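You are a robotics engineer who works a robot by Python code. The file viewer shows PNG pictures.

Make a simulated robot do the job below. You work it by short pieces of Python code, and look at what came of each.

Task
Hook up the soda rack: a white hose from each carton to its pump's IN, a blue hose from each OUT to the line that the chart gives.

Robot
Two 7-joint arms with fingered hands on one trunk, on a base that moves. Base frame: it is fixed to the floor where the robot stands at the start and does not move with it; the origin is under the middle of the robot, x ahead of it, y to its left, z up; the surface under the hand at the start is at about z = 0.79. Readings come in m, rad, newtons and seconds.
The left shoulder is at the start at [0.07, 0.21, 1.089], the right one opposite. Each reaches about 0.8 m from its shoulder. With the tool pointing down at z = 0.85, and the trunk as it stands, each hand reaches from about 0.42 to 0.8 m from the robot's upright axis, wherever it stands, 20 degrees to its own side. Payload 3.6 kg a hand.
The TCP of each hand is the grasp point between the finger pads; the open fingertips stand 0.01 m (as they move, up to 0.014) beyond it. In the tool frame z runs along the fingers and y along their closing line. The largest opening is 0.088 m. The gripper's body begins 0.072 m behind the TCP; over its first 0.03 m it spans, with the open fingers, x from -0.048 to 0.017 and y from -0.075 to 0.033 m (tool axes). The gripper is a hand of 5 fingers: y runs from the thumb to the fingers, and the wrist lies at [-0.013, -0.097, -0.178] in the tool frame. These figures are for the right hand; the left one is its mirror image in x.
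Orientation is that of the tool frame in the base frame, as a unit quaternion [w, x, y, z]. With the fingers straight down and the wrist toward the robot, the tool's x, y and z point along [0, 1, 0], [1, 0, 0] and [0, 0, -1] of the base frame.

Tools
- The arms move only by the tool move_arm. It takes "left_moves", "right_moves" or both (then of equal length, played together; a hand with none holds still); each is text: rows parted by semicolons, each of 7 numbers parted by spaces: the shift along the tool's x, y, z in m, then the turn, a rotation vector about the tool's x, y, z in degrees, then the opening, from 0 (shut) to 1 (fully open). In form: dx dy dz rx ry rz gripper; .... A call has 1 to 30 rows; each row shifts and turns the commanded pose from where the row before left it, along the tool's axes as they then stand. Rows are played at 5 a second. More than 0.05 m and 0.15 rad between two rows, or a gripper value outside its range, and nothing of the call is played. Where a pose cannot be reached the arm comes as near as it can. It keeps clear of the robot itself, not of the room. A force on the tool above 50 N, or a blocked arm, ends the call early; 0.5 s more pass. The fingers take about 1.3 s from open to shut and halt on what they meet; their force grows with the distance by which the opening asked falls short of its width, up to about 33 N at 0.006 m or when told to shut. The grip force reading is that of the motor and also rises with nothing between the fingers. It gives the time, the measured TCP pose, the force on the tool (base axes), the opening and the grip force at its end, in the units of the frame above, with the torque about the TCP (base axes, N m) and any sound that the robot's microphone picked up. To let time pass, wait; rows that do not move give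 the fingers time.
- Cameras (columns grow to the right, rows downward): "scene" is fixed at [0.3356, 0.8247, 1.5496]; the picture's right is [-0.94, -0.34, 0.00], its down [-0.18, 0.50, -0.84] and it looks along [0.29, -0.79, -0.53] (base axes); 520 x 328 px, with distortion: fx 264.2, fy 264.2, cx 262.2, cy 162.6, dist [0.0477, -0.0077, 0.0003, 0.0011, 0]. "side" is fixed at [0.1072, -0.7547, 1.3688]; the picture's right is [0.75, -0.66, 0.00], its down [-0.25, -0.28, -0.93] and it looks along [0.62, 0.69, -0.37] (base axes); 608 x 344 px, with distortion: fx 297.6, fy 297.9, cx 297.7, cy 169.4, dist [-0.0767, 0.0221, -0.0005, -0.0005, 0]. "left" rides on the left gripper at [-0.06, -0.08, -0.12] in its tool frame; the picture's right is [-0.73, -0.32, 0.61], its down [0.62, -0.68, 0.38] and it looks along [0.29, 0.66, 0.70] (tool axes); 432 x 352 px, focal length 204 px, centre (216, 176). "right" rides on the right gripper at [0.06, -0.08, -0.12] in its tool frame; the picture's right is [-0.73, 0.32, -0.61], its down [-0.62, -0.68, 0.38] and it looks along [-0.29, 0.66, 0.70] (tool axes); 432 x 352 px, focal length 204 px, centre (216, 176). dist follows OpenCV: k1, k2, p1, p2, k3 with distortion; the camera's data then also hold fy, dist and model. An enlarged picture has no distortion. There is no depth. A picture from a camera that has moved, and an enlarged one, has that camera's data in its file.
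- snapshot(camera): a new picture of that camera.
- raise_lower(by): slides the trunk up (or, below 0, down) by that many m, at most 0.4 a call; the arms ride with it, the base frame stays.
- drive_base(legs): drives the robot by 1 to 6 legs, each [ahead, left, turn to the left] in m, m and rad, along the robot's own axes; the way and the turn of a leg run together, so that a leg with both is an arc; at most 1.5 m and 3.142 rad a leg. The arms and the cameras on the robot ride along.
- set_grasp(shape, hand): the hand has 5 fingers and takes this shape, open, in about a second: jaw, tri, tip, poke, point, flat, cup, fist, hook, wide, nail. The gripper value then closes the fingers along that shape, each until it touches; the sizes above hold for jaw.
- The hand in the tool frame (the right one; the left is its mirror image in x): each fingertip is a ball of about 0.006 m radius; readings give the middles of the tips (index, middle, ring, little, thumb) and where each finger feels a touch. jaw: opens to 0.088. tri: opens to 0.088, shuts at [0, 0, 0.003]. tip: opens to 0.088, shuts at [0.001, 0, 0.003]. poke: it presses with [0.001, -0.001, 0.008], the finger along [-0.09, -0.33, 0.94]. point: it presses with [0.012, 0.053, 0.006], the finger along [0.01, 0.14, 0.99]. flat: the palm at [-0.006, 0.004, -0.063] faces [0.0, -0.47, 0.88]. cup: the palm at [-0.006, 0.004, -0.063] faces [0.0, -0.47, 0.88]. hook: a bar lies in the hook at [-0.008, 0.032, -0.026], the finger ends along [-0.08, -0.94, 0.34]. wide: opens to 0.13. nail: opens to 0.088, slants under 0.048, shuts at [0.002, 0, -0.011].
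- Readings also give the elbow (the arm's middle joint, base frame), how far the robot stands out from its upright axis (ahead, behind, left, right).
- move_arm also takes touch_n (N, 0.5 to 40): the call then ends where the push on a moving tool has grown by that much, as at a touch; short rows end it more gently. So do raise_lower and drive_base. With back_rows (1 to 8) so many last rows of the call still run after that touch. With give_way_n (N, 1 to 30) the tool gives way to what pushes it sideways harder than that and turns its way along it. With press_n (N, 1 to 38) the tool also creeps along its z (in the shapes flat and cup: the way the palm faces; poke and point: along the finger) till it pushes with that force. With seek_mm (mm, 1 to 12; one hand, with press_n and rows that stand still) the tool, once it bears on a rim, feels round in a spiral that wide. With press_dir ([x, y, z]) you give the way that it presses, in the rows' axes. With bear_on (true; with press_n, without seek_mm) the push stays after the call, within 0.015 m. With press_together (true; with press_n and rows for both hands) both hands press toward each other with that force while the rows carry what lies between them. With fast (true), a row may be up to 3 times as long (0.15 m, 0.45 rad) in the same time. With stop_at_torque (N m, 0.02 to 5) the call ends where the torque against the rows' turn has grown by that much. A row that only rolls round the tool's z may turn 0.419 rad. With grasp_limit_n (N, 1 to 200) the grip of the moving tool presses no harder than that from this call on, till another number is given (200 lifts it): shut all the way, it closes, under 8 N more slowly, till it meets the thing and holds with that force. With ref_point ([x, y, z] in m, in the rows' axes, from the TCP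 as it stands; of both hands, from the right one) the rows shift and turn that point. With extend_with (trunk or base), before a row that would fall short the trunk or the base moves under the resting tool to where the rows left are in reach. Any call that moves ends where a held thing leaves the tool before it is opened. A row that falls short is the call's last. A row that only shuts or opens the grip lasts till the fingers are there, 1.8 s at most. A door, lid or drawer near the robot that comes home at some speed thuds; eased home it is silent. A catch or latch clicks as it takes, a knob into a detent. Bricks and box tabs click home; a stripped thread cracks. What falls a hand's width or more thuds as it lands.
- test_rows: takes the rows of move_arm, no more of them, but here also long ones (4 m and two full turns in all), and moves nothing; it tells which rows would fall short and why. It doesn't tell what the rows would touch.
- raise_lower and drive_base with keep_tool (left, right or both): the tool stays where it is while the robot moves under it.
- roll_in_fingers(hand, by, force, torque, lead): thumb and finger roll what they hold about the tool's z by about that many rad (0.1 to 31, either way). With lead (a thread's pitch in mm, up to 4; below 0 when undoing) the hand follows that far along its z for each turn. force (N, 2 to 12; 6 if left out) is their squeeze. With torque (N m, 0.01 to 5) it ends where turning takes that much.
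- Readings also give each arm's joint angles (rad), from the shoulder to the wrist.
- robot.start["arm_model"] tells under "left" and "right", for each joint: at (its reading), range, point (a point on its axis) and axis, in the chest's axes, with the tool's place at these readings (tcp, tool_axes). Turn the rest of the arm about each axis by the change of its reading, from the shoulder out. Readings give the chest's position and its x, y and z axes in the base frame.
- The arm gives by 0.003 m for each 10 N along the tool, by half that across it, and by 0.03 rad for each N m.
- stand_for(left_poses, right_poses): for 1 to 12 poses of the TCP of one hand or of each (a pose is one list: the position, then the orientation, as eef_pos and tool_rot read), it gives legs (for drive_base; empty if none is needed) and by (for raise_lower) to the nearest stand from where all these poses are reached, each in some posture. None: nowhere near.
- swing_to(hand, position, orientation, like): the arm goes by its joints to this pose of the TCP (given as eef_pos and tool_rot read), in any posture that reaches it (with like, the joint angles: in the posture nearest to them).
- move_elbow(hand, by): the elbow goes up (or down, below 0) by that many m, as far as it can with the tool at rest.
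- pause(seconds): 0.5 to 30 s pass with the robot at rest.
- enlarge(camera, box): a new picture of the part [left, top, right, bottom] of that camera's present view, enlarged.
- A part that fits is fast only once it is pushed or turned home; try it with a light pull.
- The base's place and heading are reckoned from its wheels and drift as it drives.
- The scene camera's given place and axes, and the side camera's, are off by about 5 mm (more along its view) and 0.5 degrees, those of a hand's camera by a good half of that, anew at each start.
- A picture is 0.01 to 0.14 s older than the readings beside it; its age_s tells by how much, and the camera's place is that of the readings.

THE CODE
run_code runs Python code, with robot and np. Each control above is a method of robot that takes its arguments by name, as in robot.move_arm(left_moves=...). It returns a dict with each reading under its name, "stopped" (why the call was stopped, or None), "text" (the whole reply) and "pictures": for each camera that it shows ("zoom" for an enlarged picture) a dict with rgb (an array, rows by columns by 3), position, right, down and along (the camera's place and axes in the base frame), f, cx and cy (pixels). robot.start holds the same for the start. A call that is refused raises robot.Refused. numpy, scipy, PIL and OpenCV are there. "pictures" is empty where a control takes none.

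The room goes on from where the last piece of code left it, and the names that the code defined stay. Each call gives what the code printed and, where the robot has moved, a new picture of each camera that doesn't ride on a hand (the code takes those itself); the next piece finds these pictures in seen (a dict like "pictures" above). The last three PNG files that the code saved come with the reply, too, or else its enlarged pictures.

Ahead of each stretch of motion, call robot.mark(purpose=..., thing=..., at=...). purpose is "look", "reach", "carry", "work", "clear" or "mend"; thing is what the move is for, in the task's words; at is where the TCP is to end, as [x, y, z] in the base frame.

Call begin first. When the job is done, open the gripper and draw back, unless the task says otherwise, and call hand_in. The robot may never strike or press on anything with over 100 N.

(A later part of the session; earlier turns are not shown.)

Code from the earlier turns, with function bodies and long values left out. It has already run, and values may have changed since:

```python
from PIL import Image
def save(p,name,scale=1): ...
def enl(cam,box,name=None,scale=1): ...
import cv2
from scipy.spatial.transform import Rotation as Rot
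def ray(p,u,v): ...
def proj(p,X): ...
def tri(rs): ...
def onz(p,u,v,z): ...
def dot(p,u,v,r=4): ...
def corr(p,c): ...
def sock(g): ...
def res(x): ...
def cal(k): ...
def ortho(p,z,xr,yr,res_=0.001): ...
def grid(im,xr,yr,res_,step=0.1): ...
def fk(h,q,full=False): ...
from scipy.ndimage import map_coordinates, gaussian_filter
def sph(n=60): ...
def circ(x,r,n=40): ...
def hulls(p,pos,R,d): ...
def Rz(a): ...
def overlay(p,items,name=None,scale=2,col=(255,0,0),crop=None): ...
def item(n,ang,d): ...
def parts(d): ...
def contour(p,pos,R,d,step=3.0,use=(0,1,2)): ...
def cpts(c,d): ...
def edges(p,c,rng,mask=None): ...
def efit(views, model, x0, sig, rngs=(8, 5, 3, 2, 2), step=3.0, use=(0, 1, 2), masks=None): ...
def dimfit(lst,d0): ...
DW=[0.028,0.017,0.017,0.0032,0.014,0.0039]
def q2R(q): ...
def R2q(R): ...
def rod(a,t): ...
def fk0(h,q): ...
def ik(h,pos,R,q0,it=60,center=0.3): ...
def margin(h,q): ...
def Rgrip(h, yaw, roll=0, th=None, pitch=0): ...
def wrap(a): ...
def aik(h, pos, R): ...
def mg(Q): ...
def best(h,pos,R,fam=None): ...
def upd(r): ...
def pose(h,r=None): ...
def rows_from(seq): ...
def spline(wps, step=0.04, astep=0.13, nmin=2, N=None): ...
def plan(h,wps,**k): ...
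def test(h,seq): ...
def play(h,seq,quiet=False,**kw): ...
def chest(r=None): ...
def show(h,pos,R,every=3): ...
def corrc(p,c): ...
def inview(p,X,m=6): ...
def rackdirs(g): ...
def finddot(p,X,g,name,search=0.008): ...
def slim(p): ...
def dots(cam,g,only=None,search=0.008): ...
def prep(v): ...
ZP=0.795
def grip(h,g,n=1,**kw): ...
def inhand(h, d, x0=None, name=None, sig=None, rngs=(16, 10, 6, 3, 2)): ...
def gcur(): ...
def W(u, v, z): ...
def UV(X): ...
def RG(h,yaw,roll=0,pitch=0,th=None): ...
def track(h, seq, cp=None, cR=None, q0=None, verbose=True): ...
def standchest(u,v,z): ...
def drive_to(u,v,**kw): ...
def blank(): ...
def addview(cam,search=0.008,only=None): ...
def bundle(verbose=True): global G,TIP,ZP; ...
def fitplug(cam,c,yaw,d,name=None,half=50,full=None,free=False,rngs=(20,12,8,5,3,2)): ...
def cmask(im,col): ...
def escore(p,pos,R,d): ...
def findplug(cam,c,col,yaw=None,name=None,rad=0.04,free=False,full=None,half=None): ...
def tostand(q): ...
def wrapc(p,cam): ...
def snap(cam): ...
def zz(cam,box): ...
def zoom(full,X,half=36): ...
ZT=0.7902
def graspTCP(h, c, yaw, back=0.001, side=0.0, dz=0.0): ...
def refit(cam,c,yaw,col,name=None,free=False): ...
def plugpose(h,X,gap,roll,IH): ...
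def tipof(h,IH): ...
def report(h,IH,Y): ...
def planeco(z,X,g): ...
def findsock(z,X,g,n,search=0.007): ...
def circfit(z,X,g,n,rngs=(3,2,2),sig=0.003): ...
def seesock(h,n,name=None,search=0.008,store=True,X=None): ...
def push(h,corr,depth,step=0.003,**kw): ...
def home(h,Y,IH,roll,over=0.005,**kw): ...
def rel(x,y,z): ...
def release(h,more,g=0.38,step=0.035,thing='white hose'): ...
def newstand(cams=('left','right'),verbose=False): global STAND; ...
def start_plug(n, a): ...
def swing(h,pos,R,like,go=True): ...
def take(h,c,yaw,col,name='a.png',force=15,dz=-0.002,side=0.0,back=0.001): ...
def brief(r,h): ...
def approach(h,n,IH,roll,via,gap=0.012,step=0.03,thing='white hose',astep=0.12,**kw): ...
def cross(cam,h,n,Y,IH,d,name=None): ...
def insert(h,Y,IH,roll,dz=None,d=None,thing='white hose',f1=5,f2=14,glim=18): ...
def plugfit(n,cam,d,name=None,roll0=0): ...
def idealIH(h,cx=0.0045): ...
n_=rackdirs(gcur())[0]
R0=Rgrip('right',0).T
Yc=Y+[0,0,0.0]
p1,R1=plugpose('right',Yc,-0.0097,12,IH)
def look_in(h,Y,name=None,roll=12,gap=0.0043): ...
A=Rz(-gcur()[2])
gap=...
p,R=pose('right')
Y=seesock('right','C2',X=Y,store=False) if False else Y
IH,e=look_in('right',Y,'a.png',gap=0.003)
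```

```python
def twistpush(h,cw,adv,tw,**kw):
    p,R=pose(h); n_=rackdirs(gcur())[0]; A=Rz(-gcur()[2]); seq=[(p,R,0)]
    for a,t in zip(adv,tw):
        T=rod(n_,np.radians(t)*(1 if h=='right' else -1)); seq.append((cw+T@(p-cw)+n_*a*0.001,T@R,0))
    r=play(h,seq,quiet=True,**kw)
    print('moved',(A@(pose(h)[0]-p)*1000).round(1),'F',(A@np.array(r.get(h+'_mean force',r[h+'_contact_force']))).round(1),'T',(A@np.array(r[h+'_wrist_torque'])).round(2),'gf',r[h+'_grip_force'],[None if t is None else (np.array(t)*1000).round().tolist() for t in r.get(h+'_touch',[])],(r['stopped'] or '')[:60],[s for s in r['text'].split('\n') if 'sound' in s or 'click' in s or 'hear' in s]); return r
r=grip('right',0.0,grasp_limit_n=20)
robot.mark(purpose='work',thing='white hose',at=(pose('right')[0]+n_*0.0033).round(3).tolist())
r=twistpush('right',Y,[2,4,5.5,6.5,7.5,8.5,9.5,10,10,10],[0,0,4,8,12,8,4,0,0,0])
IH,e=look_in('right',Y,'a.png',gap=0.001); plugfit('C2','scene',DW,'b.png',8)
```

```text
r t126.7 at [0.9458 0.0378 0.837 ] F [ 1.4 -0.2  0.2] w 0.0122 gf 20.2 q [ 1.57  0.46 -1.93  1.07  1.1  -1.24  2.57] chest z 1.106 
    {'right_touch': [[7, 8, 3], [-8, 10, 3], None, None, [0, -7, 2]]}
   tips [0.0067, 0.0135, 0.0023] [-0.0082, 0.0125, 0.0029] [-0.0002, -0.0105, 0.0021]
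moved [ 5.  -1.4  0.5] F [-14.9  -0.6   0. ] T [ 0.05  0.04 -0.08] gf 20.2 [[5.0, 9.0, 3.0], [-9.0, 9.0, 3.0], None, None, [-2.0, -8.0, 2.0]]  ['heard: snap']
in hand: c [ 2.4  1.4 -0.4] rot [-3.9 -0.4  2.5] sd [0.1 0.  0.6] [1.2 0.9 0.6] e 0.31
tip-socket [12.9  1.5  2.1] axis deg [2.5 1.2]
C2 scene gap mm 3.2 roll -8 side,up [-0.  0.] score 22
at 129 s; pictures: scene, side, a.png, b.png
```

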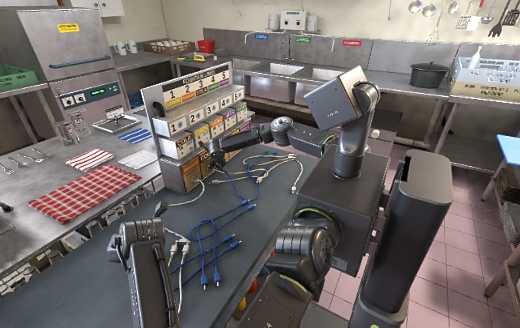

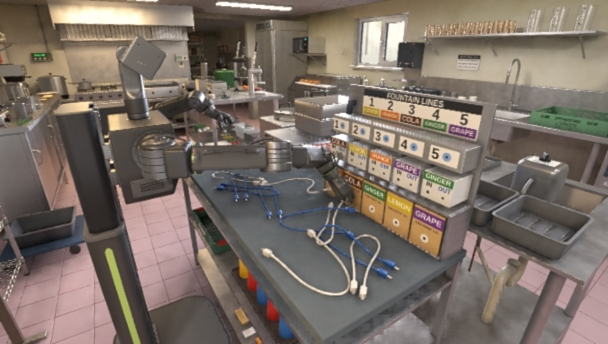

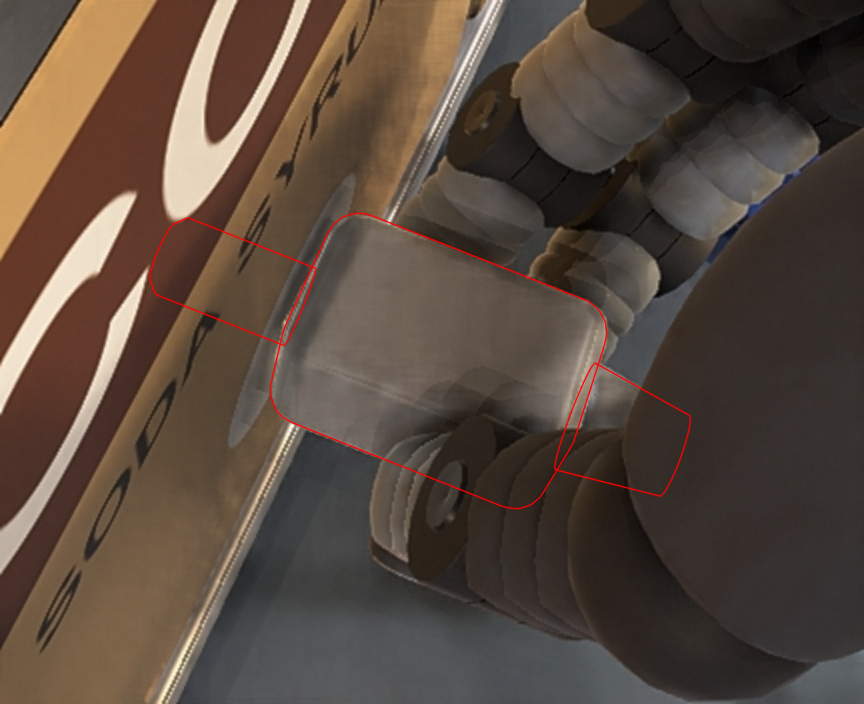

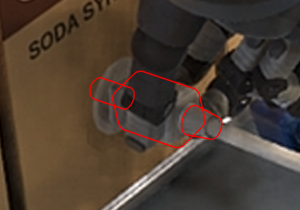

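```python
def topview(cams,ur=(0.48,1.0),vr=(-0.45,0.75),res_=0.001,name='a.png',z=None,boxes=None):
    us=np.arange(ur[1],ur[0],-res_); vs=np.arange(vr[1],vr[0],-res_); U_,V_=np.meshgrid(us,vs,indexing='ij'); g=gcur(); n,l=rackdirs(g)
    X=(np.array([g[0],g[1],z or ZT+0.006])+(U_-0.968)[...,None]*n+(V_+0.073)[...,None]*l).reshape(-1,3); ims=[]
    for cam in cams:
        full=snap(cam); H_,W_=full['rgb'].shape[:2]; uv=proj(full,X); okk=((X-full['position'])@full['along']>0.05)&(uv[:,0]>0)&(uv[:,0]<W_-1)&(uv[:,1]>0)&(uv[:,1]<H_-1)
        im=np.zeros((len(X),3),np.uint8); tw=W_//3 if cam in('left','right') else W_//4; th=int(tw*H_/W_)
        if okk.any():
          lo=uv[okk].min(0); hi=uv[okk].max(0)
          for x0 in np.arange(lo[0]-3,hi[0],tw-10):
            for y0 in np.arange(lo[1]-3,hi[1],th-10):
                a=int(np.clip(x0,0,W_-tw)); b=int(np.clip(y0,0,H_-th)); k=okk&(uv[:,0]>=a)&(uv[:,0]<a+tw)&(uv[:,1]>=b)&(uv[:,1]<b+th)
                if k.sum()<50: continue
                zq=zz(cam,[a,b,a+tw,b+th]); q=proj(zq,X[k]); ins=(q[:,0]>=0)&(q[:,0]<zq['rgb'].shape[1]-1)&(q[:,1]>=0)&(q[:,1]<zq['rgb'].shape[0]-1); idx=np.where(k)[0][ins]
                im[idx]=np.stack([map_coordinates(zq['rgb'][...,j],[q[ins,1],q[ins,0]],order=1) for j in range(3)],-1)
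        im=im.reshape(len(us),len(vs),3); g_=grid(im,ur,vr,res_); ims.append(cv2.addWeighted(im,0.65,g_,0.35,0))
    Image.fromarray(np.vstack(ims)).save(name)
topview(['scene','side'],vr=(-0.45,0.35),res_=0.0009)
save(zz('side',[255,195,410,320]),'b.png',1.7)
```

```text
at 129 s; pictures: a.png, b.png
```

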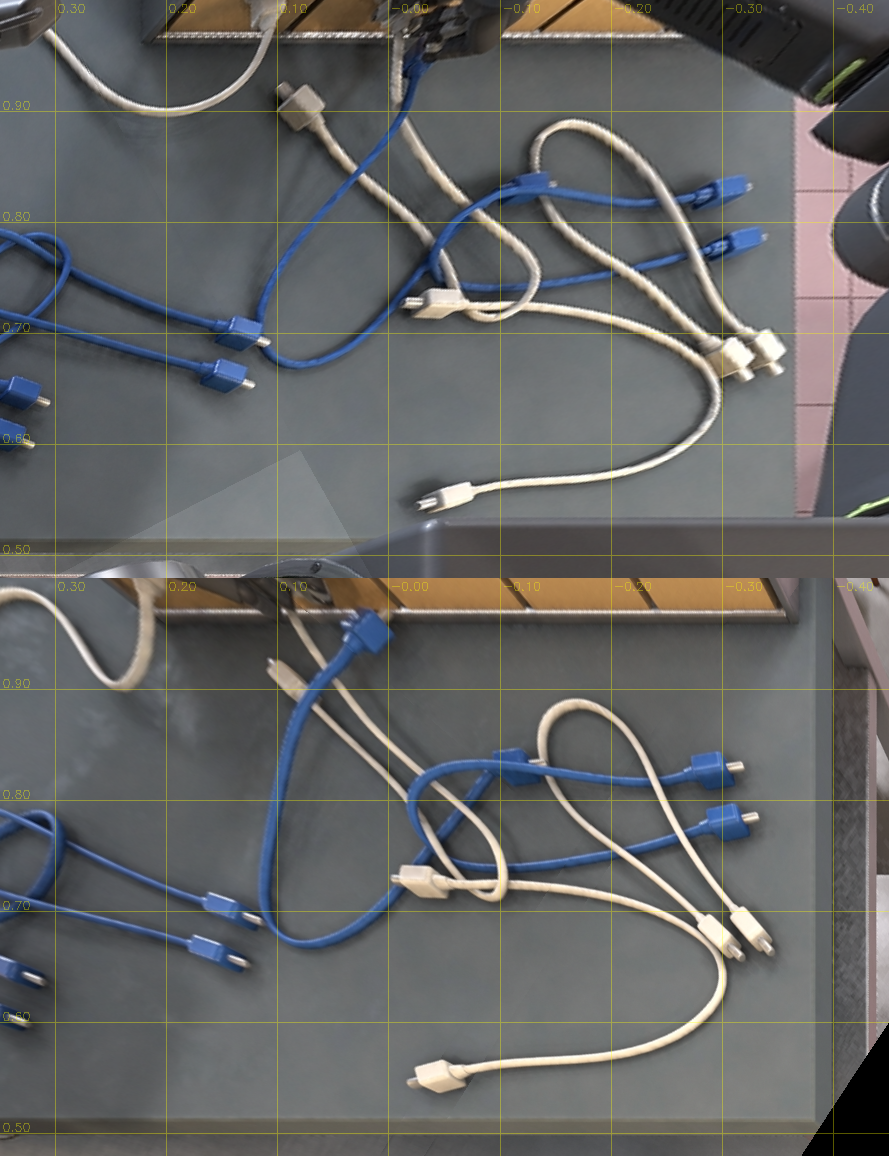

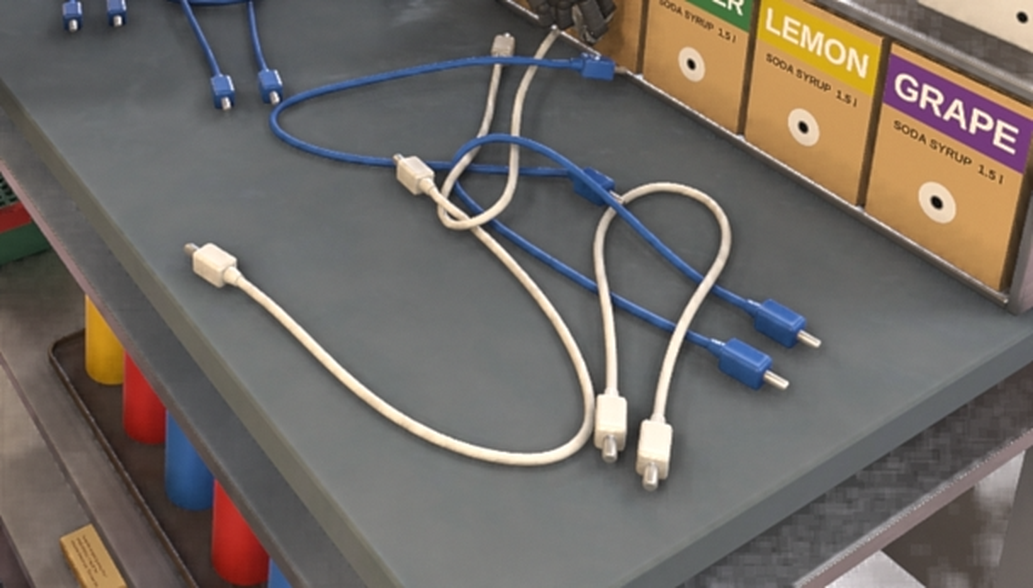

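```python
def release(h,more,g=0.36,step=0.035,thing='white hose',unload=0.005):
    p,R=pose(h); n,l=rackdirs(gcur()); robot.mark(purpose='clear',thing=thing,at=np.round(more[-1][0],3).tolist())
    d=-R[:,2]*0.8-n*0.2; d/=np.linalg.norm(d); p1=p-n*unload
    seq=[(p,R,0),(p1,R,0),(p1,R,g)]+spline([(p1,R,g),(p1+d*0.035,R,g)]+list(more),step=step)[1:]
    track(h,seq); t=test(h,seq)
    if not t.startswith('every'): print(t[:300]); return None
    return play(h,seq)
c,yaw=findplug('side',W(0.727,-0.04,ZP),'W',rad=0.02,free=True,name='a.png')
r=release('right',[(W(0.85,0.0,0.93),RG('right',25,6),0.36),(W(0.73,-0.06,0.90),RG('right',88),0.36)])
full=snap('right'); save(zoom(full,W(0.76,-0.06,0.8),90),'b.png',2); print(plugfit('C2','scene',DW,'c.png',8),plugfit('C2','side',DW,None,8))
```

```text
plug W side [ 0.7247 -0.0353  0.799 ] yaw 86.1 moved [-1.5  5.   0.4] score 69 roll,pitch [5.7 2.1] score 69
margins [24, 27, 29, 26, 26, 27, 28, 27, 27, 28, 36, 44, 49, 51, 55, 59, 62] max step 0.34 end [ 1.04  1.53 -1.2   1.89  1.67 -0.66  0.46]
r t134.2 at [ 0.7345 -0.0593  0.9008] F [ 0.2 -0.4 -0.9] w 0.0324 gf 0.1 q [ 1.95  1.52 -2.12  1.9   1.69 -0.63  0.46] chest z 1.104 
   off aim [4.5 0.  0.8] [-0.26 -0.31  0.12]
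C2 scene gap mm 2.8 roll -15 side,up [-0.1  0.1] score 39
C2 side gap mm -0.6 roll 6 side,up [-0.7 -0.9] score 45
0.002842426299158269 -0.0006344063990530563
at 134 s; pictures: scene, side, a.png, b.png, c.png
```

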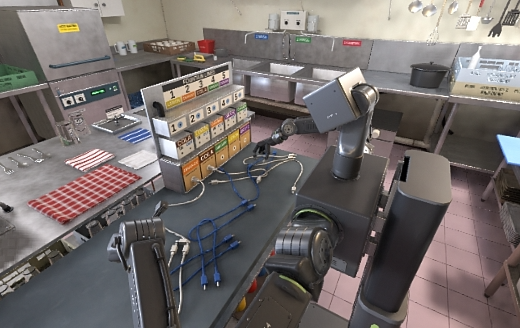

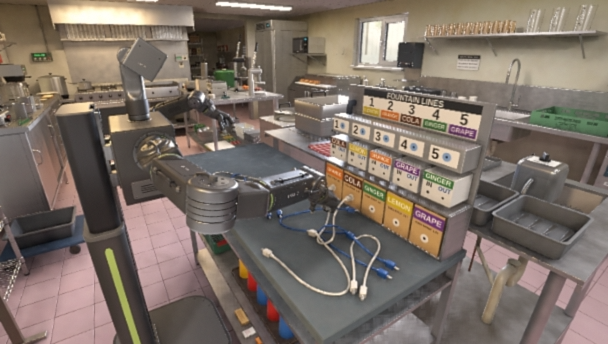

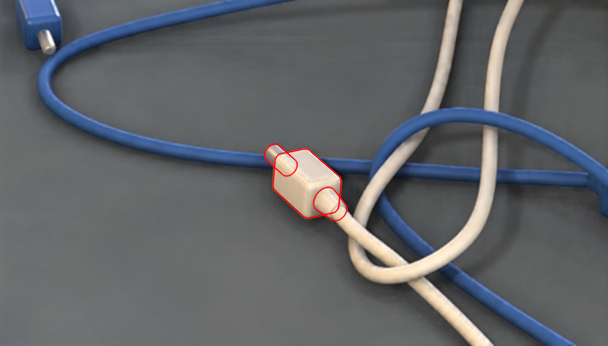

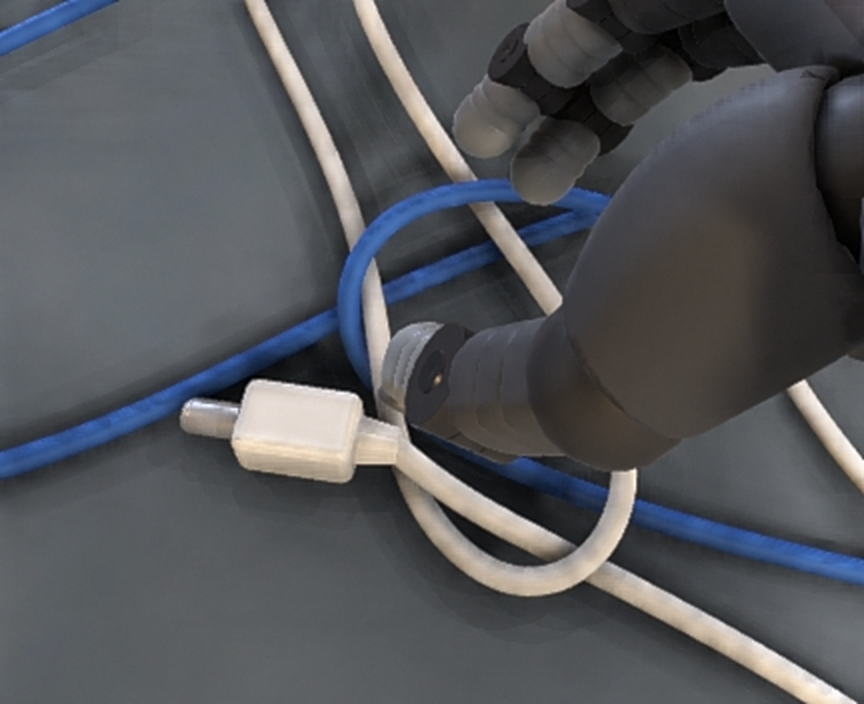

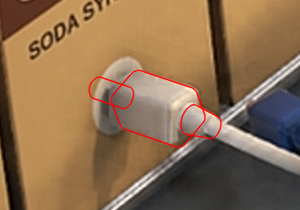

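```python
topview(['right','side'],ur=(0.52,0.84),vr=(-0.36,0.06),res_=0.0006,z=ZT+0.0035)
```

```text
at 134 s; pictures: a.png
```

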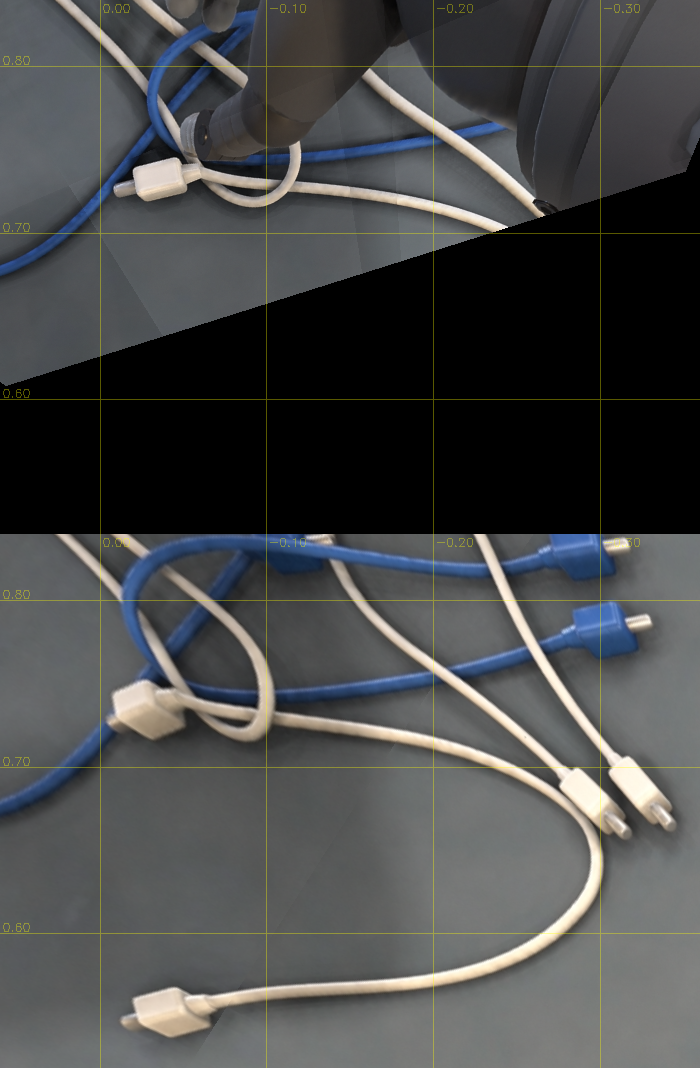

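```python
Rh=RG('right',82,th=0.0); ph=W(0.7218,-0.165,ZT+0.0100)
robot.mark(purpose='reach',thing='white hose',at=ph.round(3).tolist())
seq=plan('right',[(ph+[0,0,0.03],Rh,0.29)],step=0.03); track('right',seq); r=play('right',seq); print(r['right_fingertips'])
z=zoom(snap('right'),ph,70); im=z['rgb'].astype(np.uint8).copy()
for dv in np.arange(-0.03,0.031,0.01):
    q=proj(z,W(0.7218+dv*0.14,-0.165+dv,ZT+0.0035)); cv2.circle(im,(int(q[0]),int(q[1])),2,(255,0,0),-1)
Image.fromarray(im).save('a.png')
```

```text
margins [13, 7, 6, 17, 36, 50] max step 0.31 end [ 1.74  1.53 -2.06  1.85  1.07 -0.72  0.7 ]
r t135.9 at [ 0.7215 -0.1631  0.83  ] F [-0.1 -0.  -0.3] w 0.0251 gf 0.1 q [ 1.85  1.54 -2.13  1.86  1.1  -0.74  0.68] chest z 1.096 
   off aim [-0.1  1.9 -0.2] [0.14 0.39 0.13]
[[0.0071, 0.0176, 0.0051], [-0.0073, 0.0186, 0.003], [-0.0209, -0.0062, -0.0471], [-0.0313, -0.0073, -0.0522], [-0.0004, -0.0205, 0.0037]]
at 136 s; pictures: scene, side, a.png
```

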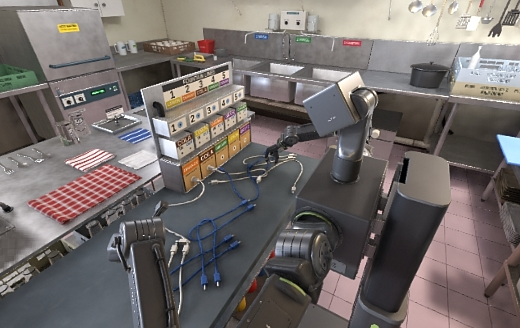

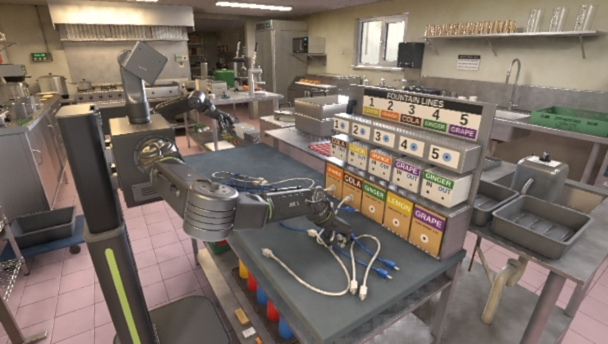

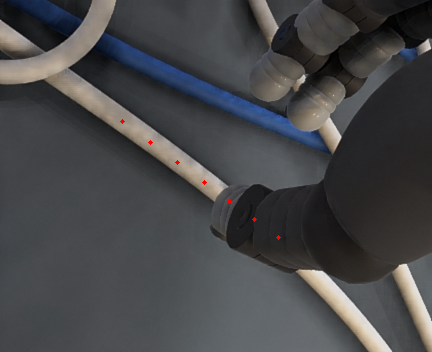

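```python
ph=W(0.721,-0.165,ZT+0.0085)
r=play('right',plan('right',[(ph+[0,0,0.015],Rh,0.22),(ph,Rh,0.22)],step=0.006),touch_n=3)
r=grip('right',0.0,grasp_limit_n=14)
save(zoom(snap('right'),ph,60),'a.png')
```

```text
r t138.2 at [ 0.7221 -0.1671  0.8002] F [0.7 0.5 0. ] w 0.0193 gf 0.0 q [ 1.78  1.51 -2.16  1.82  1.02 -0.65  0.75] chest z 1.096 STOP stopped in row 7 (right hand): the force on the tool changed by as much as was asked; the commanded pose now l
   off aim [ 0.7 -2.2  1.5] [-0.18 -0.14  0.13]
r t139.7 at [ 0.722  -0.1664  0.8021] F [0.6 0.6 5.3] w 0.0 gf 14.1 q [ 1.78  1.52 -2.16  1.83  1.02 -0.65  0.75] chest z 1.096 
    {'right_touch': [None, [-10, 2, 12], None, None, None]}
   tips [0.0091, 0.0028, 0.0029] [-0.0068, 0.0035, 0.005] [0.0, -0.0105, 0.0037]
at 140 s; pictures: scene, side, a.png
```

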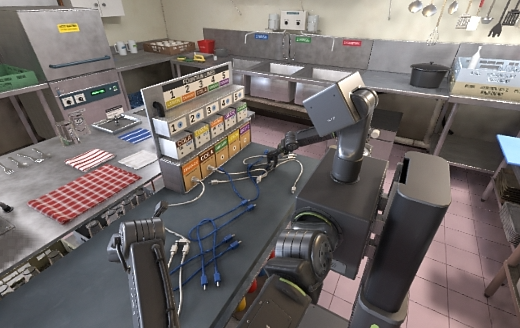

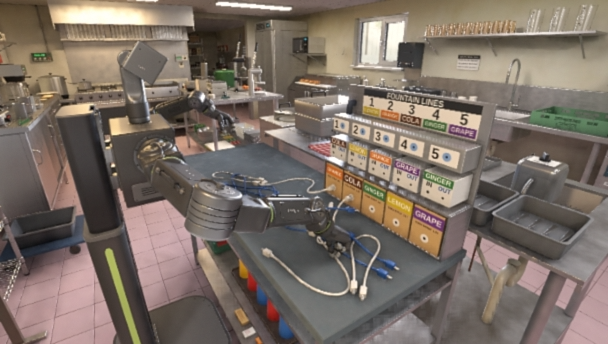

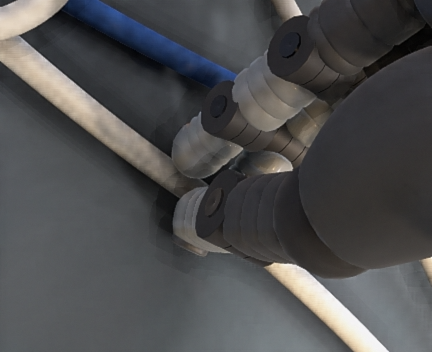

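```python
save(zoom(snap('side'),ph,16),'a.png',1.5); z=zoom(snap('right'),ph,36); im=cv2.resize(z['rgb'].astype(np.uint8),None,fx=1.5,fy=1.5)
for dv in np.arange(-0.04,0.041,0.01):
    q=proj(z,W(0.7218+dv*0.14,-0.165+dv,ZT+0.0035))*1.5; cv2.circle(im,(int(q[0]),int(q[1])),2,(255,0,0),-1)
Image.fromarray(im).save('b.png')
```

```text
at 140 s; pictures: a.png, b.png
```

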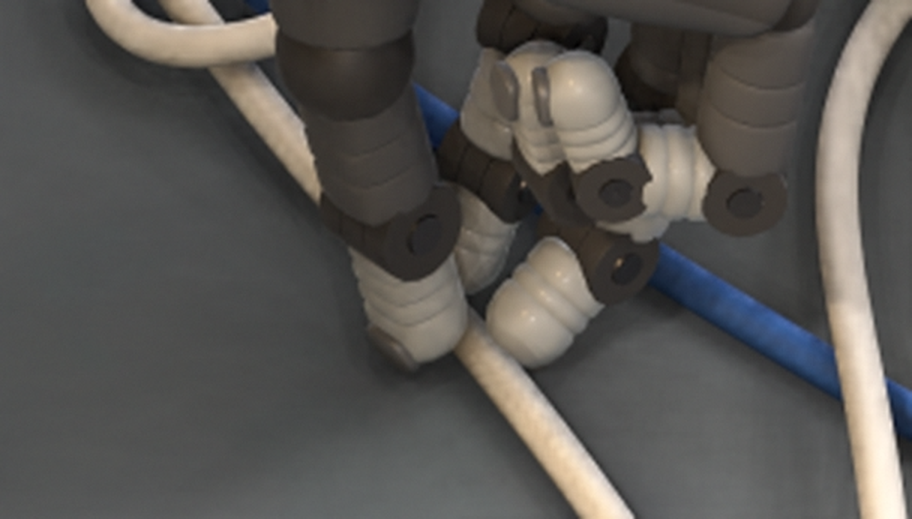

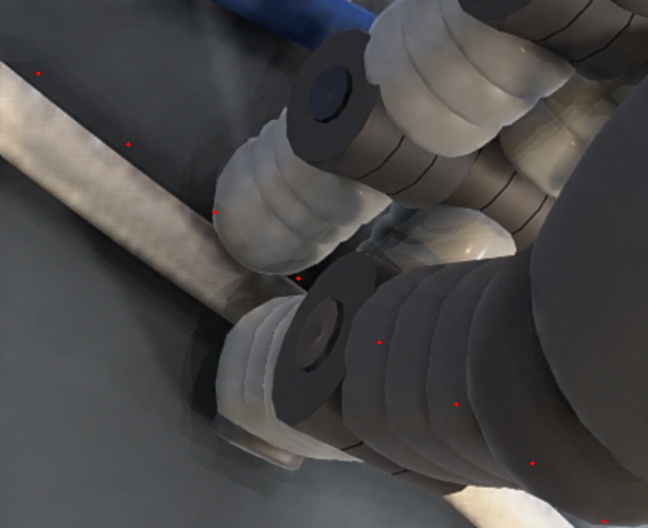

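```python
p,R=pose('right'); pe=W(0.612,-0.205,0.825)
robot.mark(purpose='work',thing='white hose',at=pe.round(3).tolist())
seq=plan('right',[(p+[0,0,0.010],R,0),(W(0.67,-0.19,0.822),RG('right',78,th=0.0),0),(pe,RG('right',78,th=0.0),0)],step=0.015); track('right',seq)
r=play('right',seq)
save(zz('side',[255,195,410,320]),'a.png',1.7); save(snap('right'),'b.png',1.5)
```

```text
margins [68, 49, 63, 60, 57, 55, 52, 49, 47, 45, 44] max step 1.13 end [ 0.4   1.96 -1.04  2.07  0.9  -0.35  1.04]
r t142.4 at [ 0.6113 -0.2067  0.8227] F [ 0.9  0.2 -0.1] w 0.0 gf 14.5 q [ 1.78  1.96 -2.01  2.08  1.09 -0.8   0.5 ] chest z 1.087 
   off aim [-0.9 -1.5 -2.3] [ 0.16 -0.03  0.03]
at 143 s; pictures: scene, side, a.png, b.png
```

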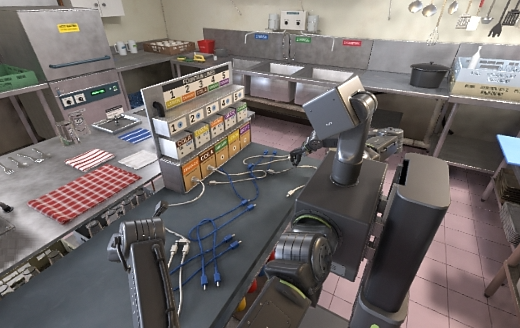

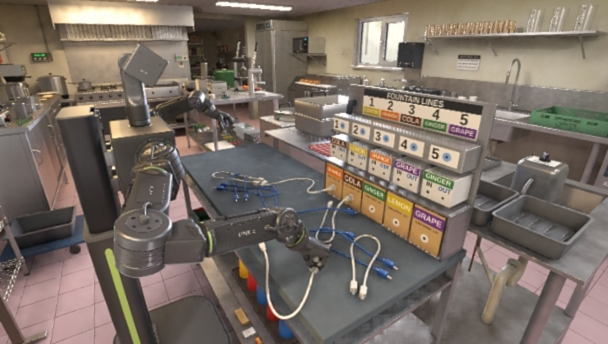

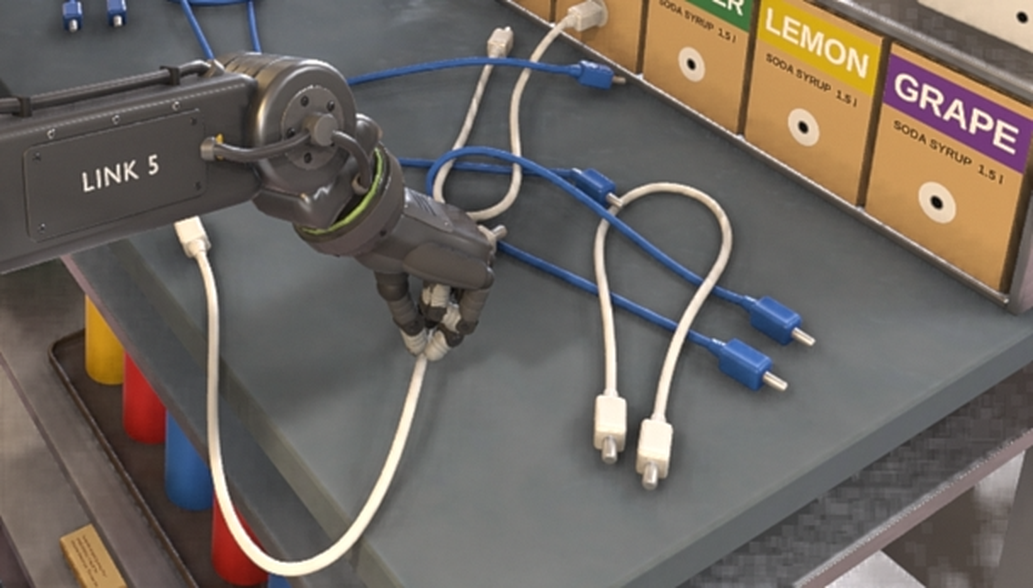

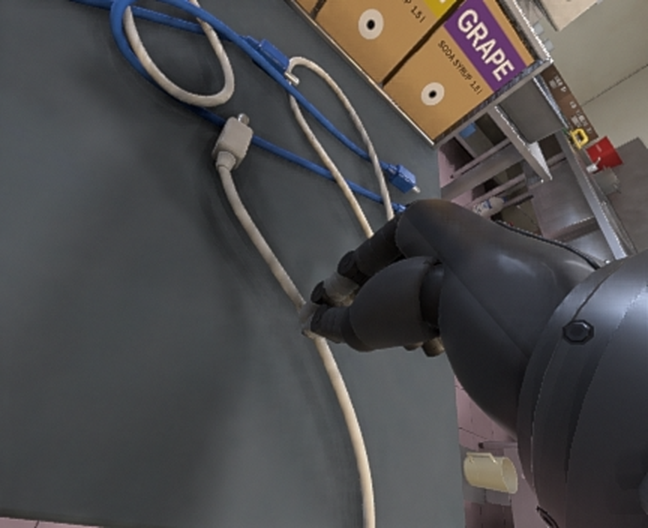

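```python
p,R=pose('right'); pe=W(0.675,-0.19,0.812)
robot.mark(purpose='mend',thing='white hose',at=pe.round(3).tolist())
seq=plan('right',[(W(0.645,-0.20,0.85),RG('right',102,th=0.0),0),(pe+[0,0,0.01],RG('right',118,th=0.0),0)],step=0.02,astep=0.1); t=test('right',seq); print(t[:100])
if t.startswith('every'): r=play('right',seq)
save(zz('side',[245,195,400,320]),'a.png',1.7); save(snap('right'),'b.png',1.5)
```

```text
every row is in reach
right fingertips at the last pose, as now bent (base frame): [[0.633, -0.283, 
r t145.4 at [ 0.674  -0.1893  0.8217] F [-0.1 -0.1 -0.8] w 0.0 gf 13.7 q [ 1.81  1.67 -2.07  1.7   1.89 -0.76 -0.65] chest z 1.09 
   off aim [-0.9  0.8 -0.3] [-0.41  0.01 -0.49]
at 145 s; pictures: scene, side, a.png, b.png
```

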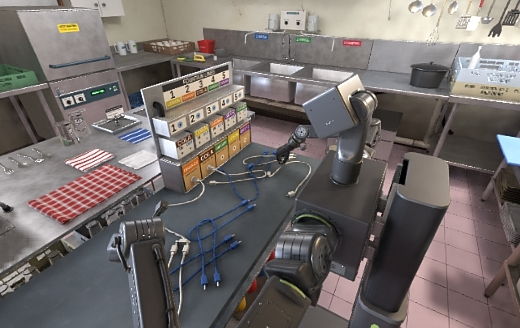

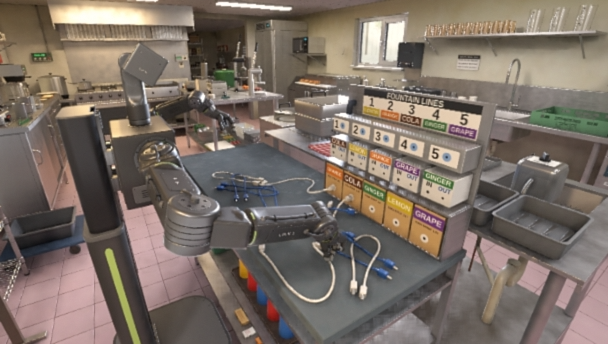

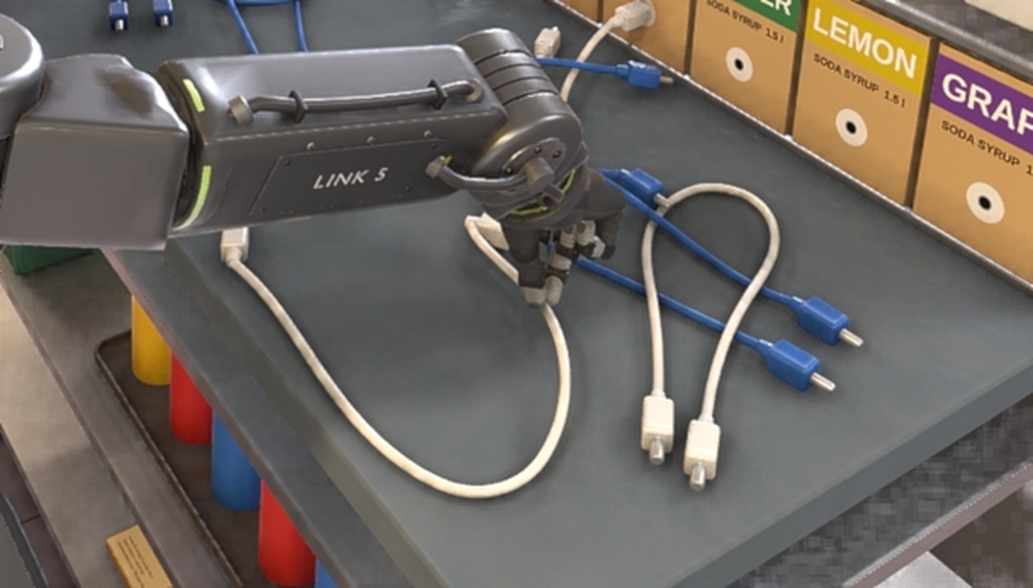

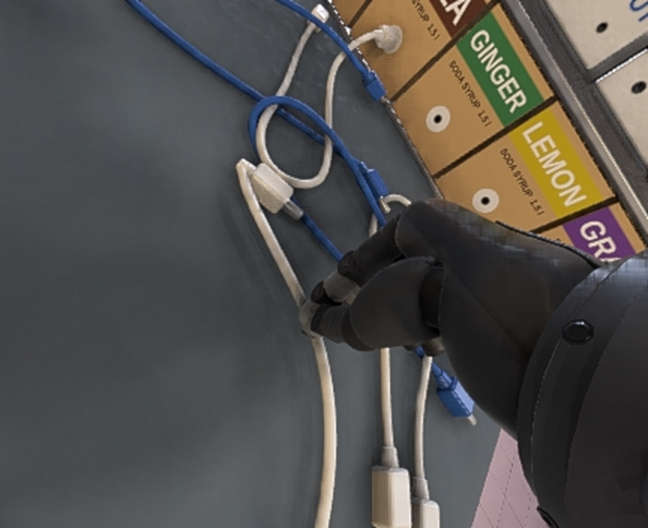

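```python
p,R=pose('right'); robot.mark(purpose='clear',thing='white hose',at=W(0.72,-0.14,0.88).round(3).tolist())
seq=[(p,R,0),(p-[0,0,0.008],R,0),(p-[0,0,0.016],R,0),(p-[0,0,0.016],R,0.3)]
seq+=spline([seq[-1],(p+[0,0,0.03],R,0.33),(W(0.76,-0.08,0.92),RG('right',80,th=np.radians(15)),0.35),(W(0.86,0.055,0.905),RG('right',42),0.35)],step=0.035)[1:]
track('right',seq); t=test('right',seq); print(t[:100])
if t.startswith('every'): r=play('right',seq)
save(snap('right'),'a.png',2); topview(['side'],vr=(-0.45,0.35),res_=0.0009,name='b.png')
```

```text
margins [50, 37, 37, 61, 62, 57, 55, 53, 51, 48, 44, 39, 36, 31, 25, 21, 20] max step 0.34 end [ 1.64  0.9  -1.76  1.81  0.81 -1.2   2.1 ]
every row is in reach
right fingertips at the last pose, as now bent (base frame): [[0.859, -0.068, 
r t150.8 at [0.8589 0.0555 0.9074] F [-0.8 -0.5  0.4] w 0.0294 gf 0.0 q [ 1.73  0.9  -1.87  1.82  0.84 -1.17  2.14] chest z 1.091 
   off aim [-1.   0.6  2.4] [0.3  0.27 0.35]
at 151 s; pictures: scene, side, a.png, b.png
```

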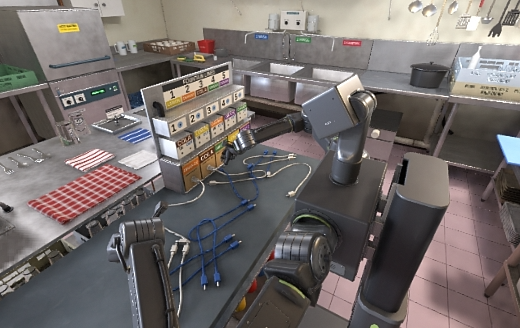

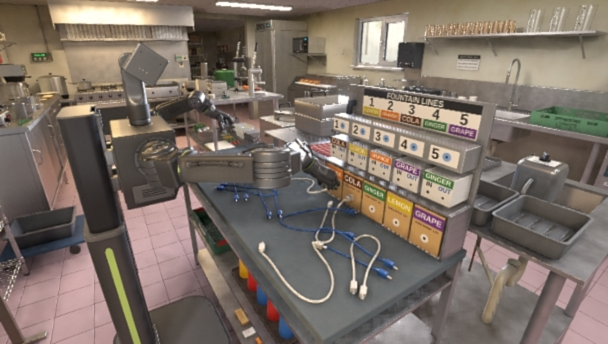

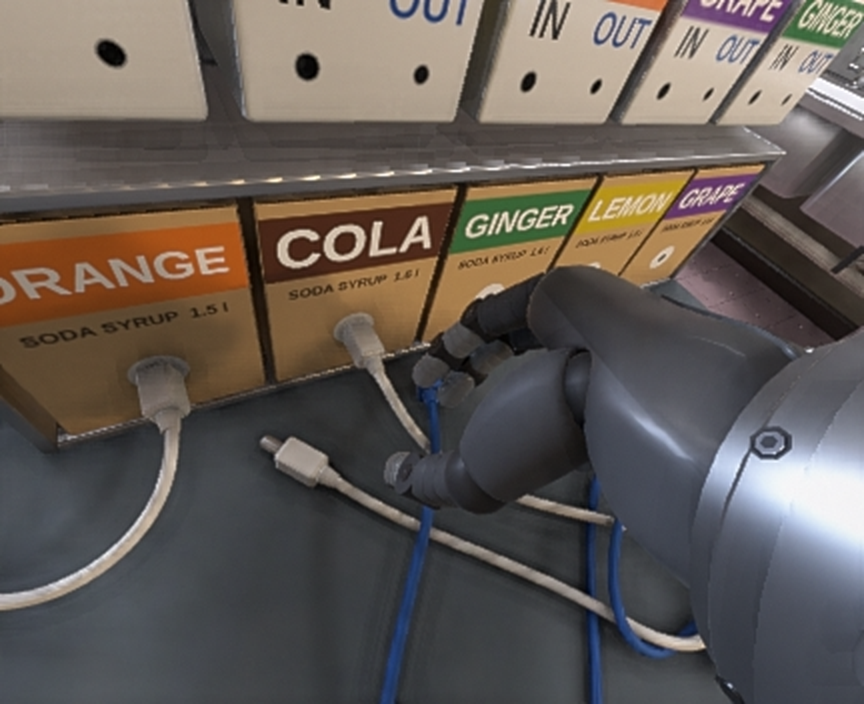

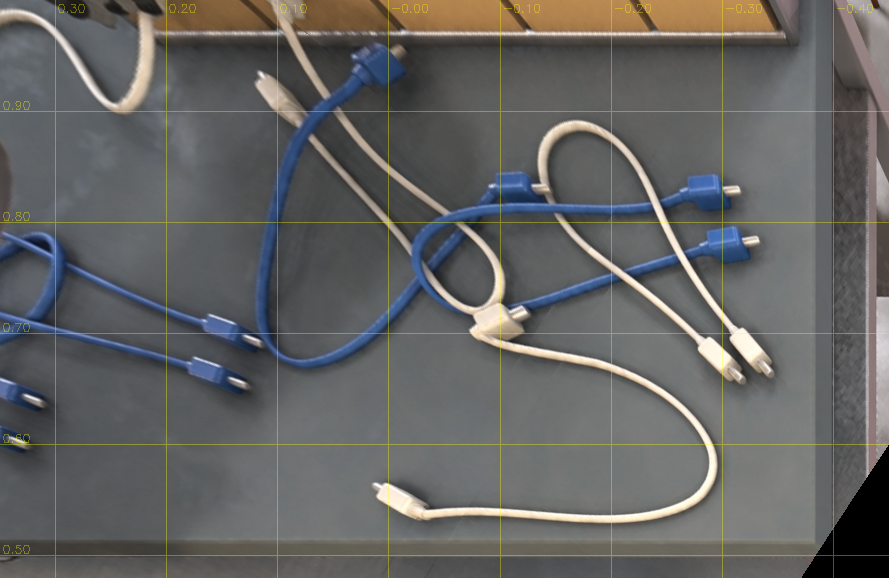

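```python
addview('right'); bundle(False)
c,yaw=findplug('right',W(0.905,0.095,ZP),'W',rad=0.025,name='a.png',free=True); c[2]=ZP
print(plugfit('C1','right',DW,'b.png',-17),plugfit('C2','right',DW,'c.png',8))
def hover(h,c,yaw,col,via=(),g=0.35,step=0.03,thing=None,up=0.025,name='a.png',back=0.004):
    pg,Rg=graspTCP(h,c,yaw,back=back); seq=plan(h,list(via)+[(pg+[0,0,up],Rg,g)],step=step); track(h,seq); t=test(h,seq)
    if not t.startswith('every'): print(t[:400]); return None
    robot.mark(purpose='reach',thing=thing or ('white hose' if col=='W' else 'blue hose'),at=pg.round(3).tolist())
    r=play(h,seq); return refit(h,c,yaw,col,name)
```

```text
right ['O1', 'I2', 'O2', 'I3', 'O3', 'I4', 'O4', 'C5', 'I5', 'O5']
plug W right [0.9065 0.0931 0.8   ] yaw 36.9 moved [ 1.2 -2.1  1.3] score 70 roll,pitch [-0.2  0.2] score 70
C1 right gap mm 1.1 roll -18 side,up [-0.8  1.5] score 46
C2 right gap mm 1.4 roll 9 side,up [-0.7  1. ] score 47
0.001123053705302639 0.001431291573248449
at 151 s; pictures: a.png, b.png, c.png
```

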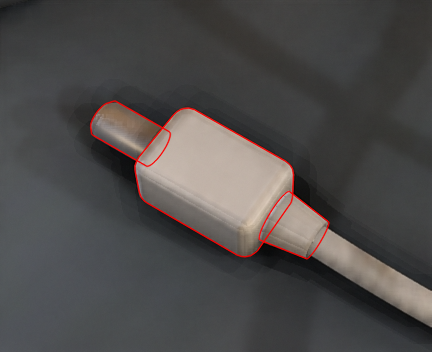

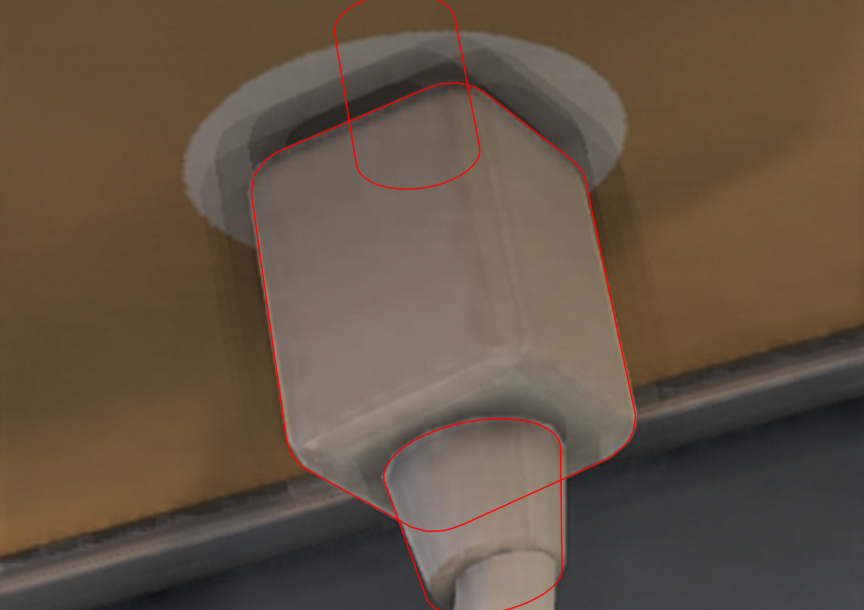

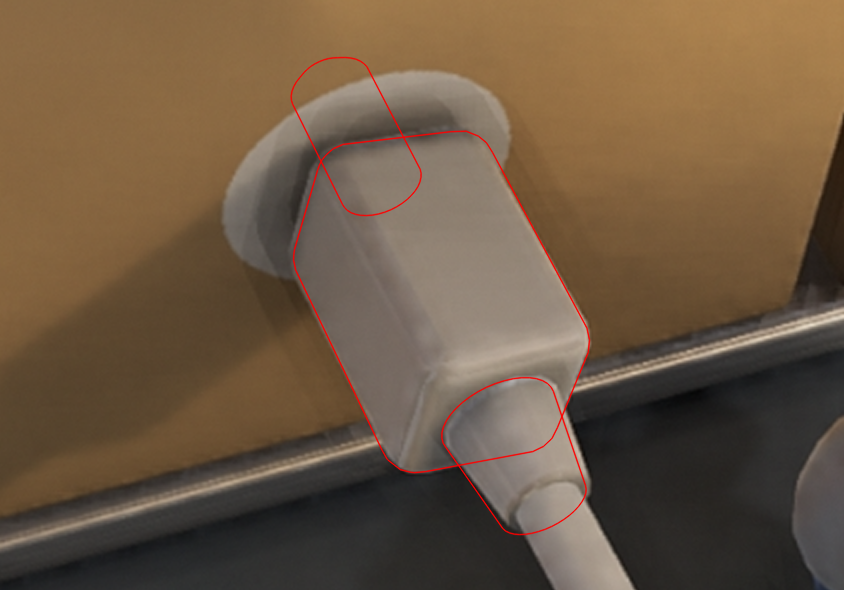

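```python
c,yaw,sc=hover('right',c,yaw,'W')
if sc>42: IH=take('right',c,yaw,'W',name='b.png',force=16,back=0.004)
```

```text
margins [29, 32, 34, 34, 33] max step 0.09 end [ 1.64  0.62 -2.02  1.54  0.78 -1.07  2.37]
r t152.3 at [0.9025 0.0896 0.8281] F [-1.1  0.4  0.5] w 0.0294 gf 0.1 q [ 1.58  0.65 -1.92  1.55  0.74 -1.12  2.33] chest z 1.089 
   off aim [ 0.2 -0.7 -0.4] [ 0.16 -0.14 -0.03]
refit [0.9063 0.0933 0.7987] yaw 37.2 moved [-0.2  0.3  0. ] score 52
r t154.4 at [0.9026 0.0916 0.8051] F [-0.2 -0.5 -0.1] w 0.0304 gf 0.1 q [ 1.52  0.63 -1.92  1.52  0.7  -1.09  2.35] chest z 1.089 STOP stopped in row 6 (right hand): the force on the tool changed by as much as was asked; the commanded pose now l
   off aim [0.8 1.  3.6] [-0.01  0.01  0.26]
r t156.1 at [0.9026 0.0917 0.8049] F [-0.4  0.4  0. ] w 0.0138 gf 11.2 q [ 1.52  0.63 -1.92  1.52  0.7  -1.09  2.35] chest z 1.089 
    {'right_touch': [[7, 8, 4], [-7, 8, 3], None, None, [0, -9, 2]]}
   tips [0.0072, 0.0124, 0.0031] [-0.0085, 0.0124, 0.0033] [0.0005, -0.0122, 0.0017]
   touch heights [14.3, 8.9, None, None, 13.5]
in hand: c [ 4.4  2.2 -4.2] rot [1.7 1.1 0.3] sd [0.1 0.  0.5] [1.  0.5 0.4] e 0.29
at 156 s; pictures: scene, side, a.png, b.png
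```

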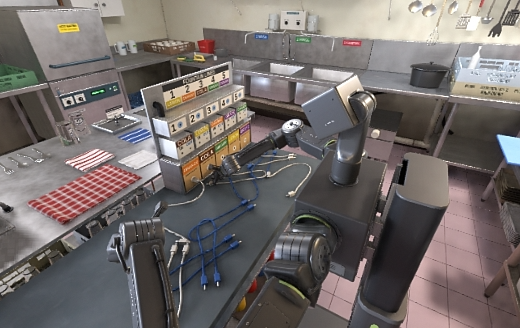

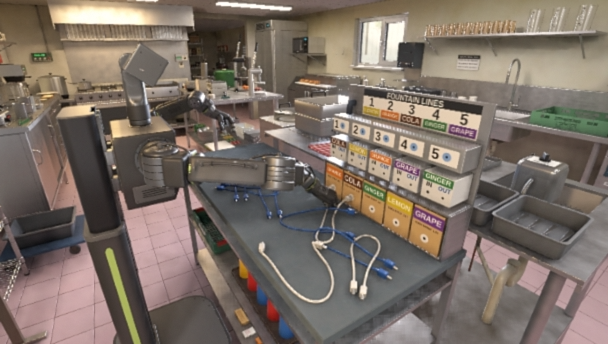

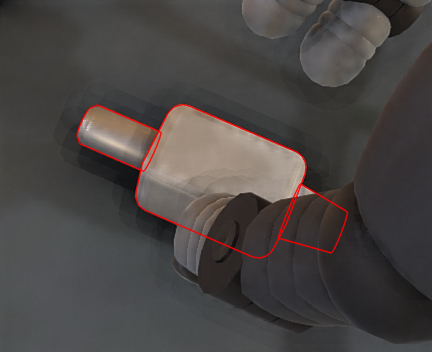

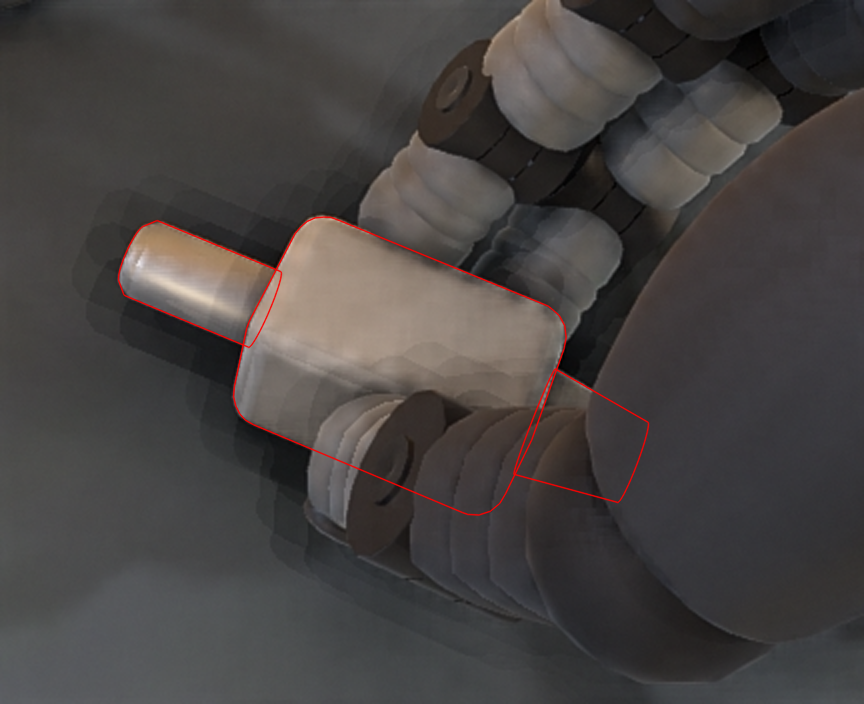

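```python
p0,R0=pose('right')
seq=plan('right',[(p0+[-0.003,0,0.03],R0,0),(W(0.875,0.19,0.875),RG('right',65),0),(W(0.86,0.43,0.89),RG('right',85),0)],step=0.025); track('right',seq); t=test('right',seq); print(t[:100])
robot.mark(purpose='carry',thing='white hose',at=sock(gcur())['I1'].round(3).tolist())
if t.startswith('every'): r=play('right',seq)
topview(['side','scene'],vr=(-0.4,0.55),res_=0.001,name='a.png')
```

```text
margins [32, 29, 32, 38, 44, 48, 49, 49, 49, 49, 49, 49, 48, 47, 46, 45, 45] max step 0.08 end [ 1.51  0.08 -1.63  1.27  0.91 -0.96  1.66]
every row is in reach
right fingertips at the last pose, as now bent (base frame): [[0.926, 0.302, 0
r t160.0 at [0.8601 0.4304 0.8892] F [ 0.6 -0.  -1. ] w 0.0139 gf 11.6 q [ 1.61  0.05 -1.8   1.27  1.   -0.86  1.76] chest z 1.094 
    {'right_touch': [[7, 8, 4], [-9, 8, 3], None, None, [0, -9, 2]]}
   off aim [ 0.1  0.3 -0.8] [-0.29  0.18 -0.23]
at 163 s; pictures: scene, side, a.png
```

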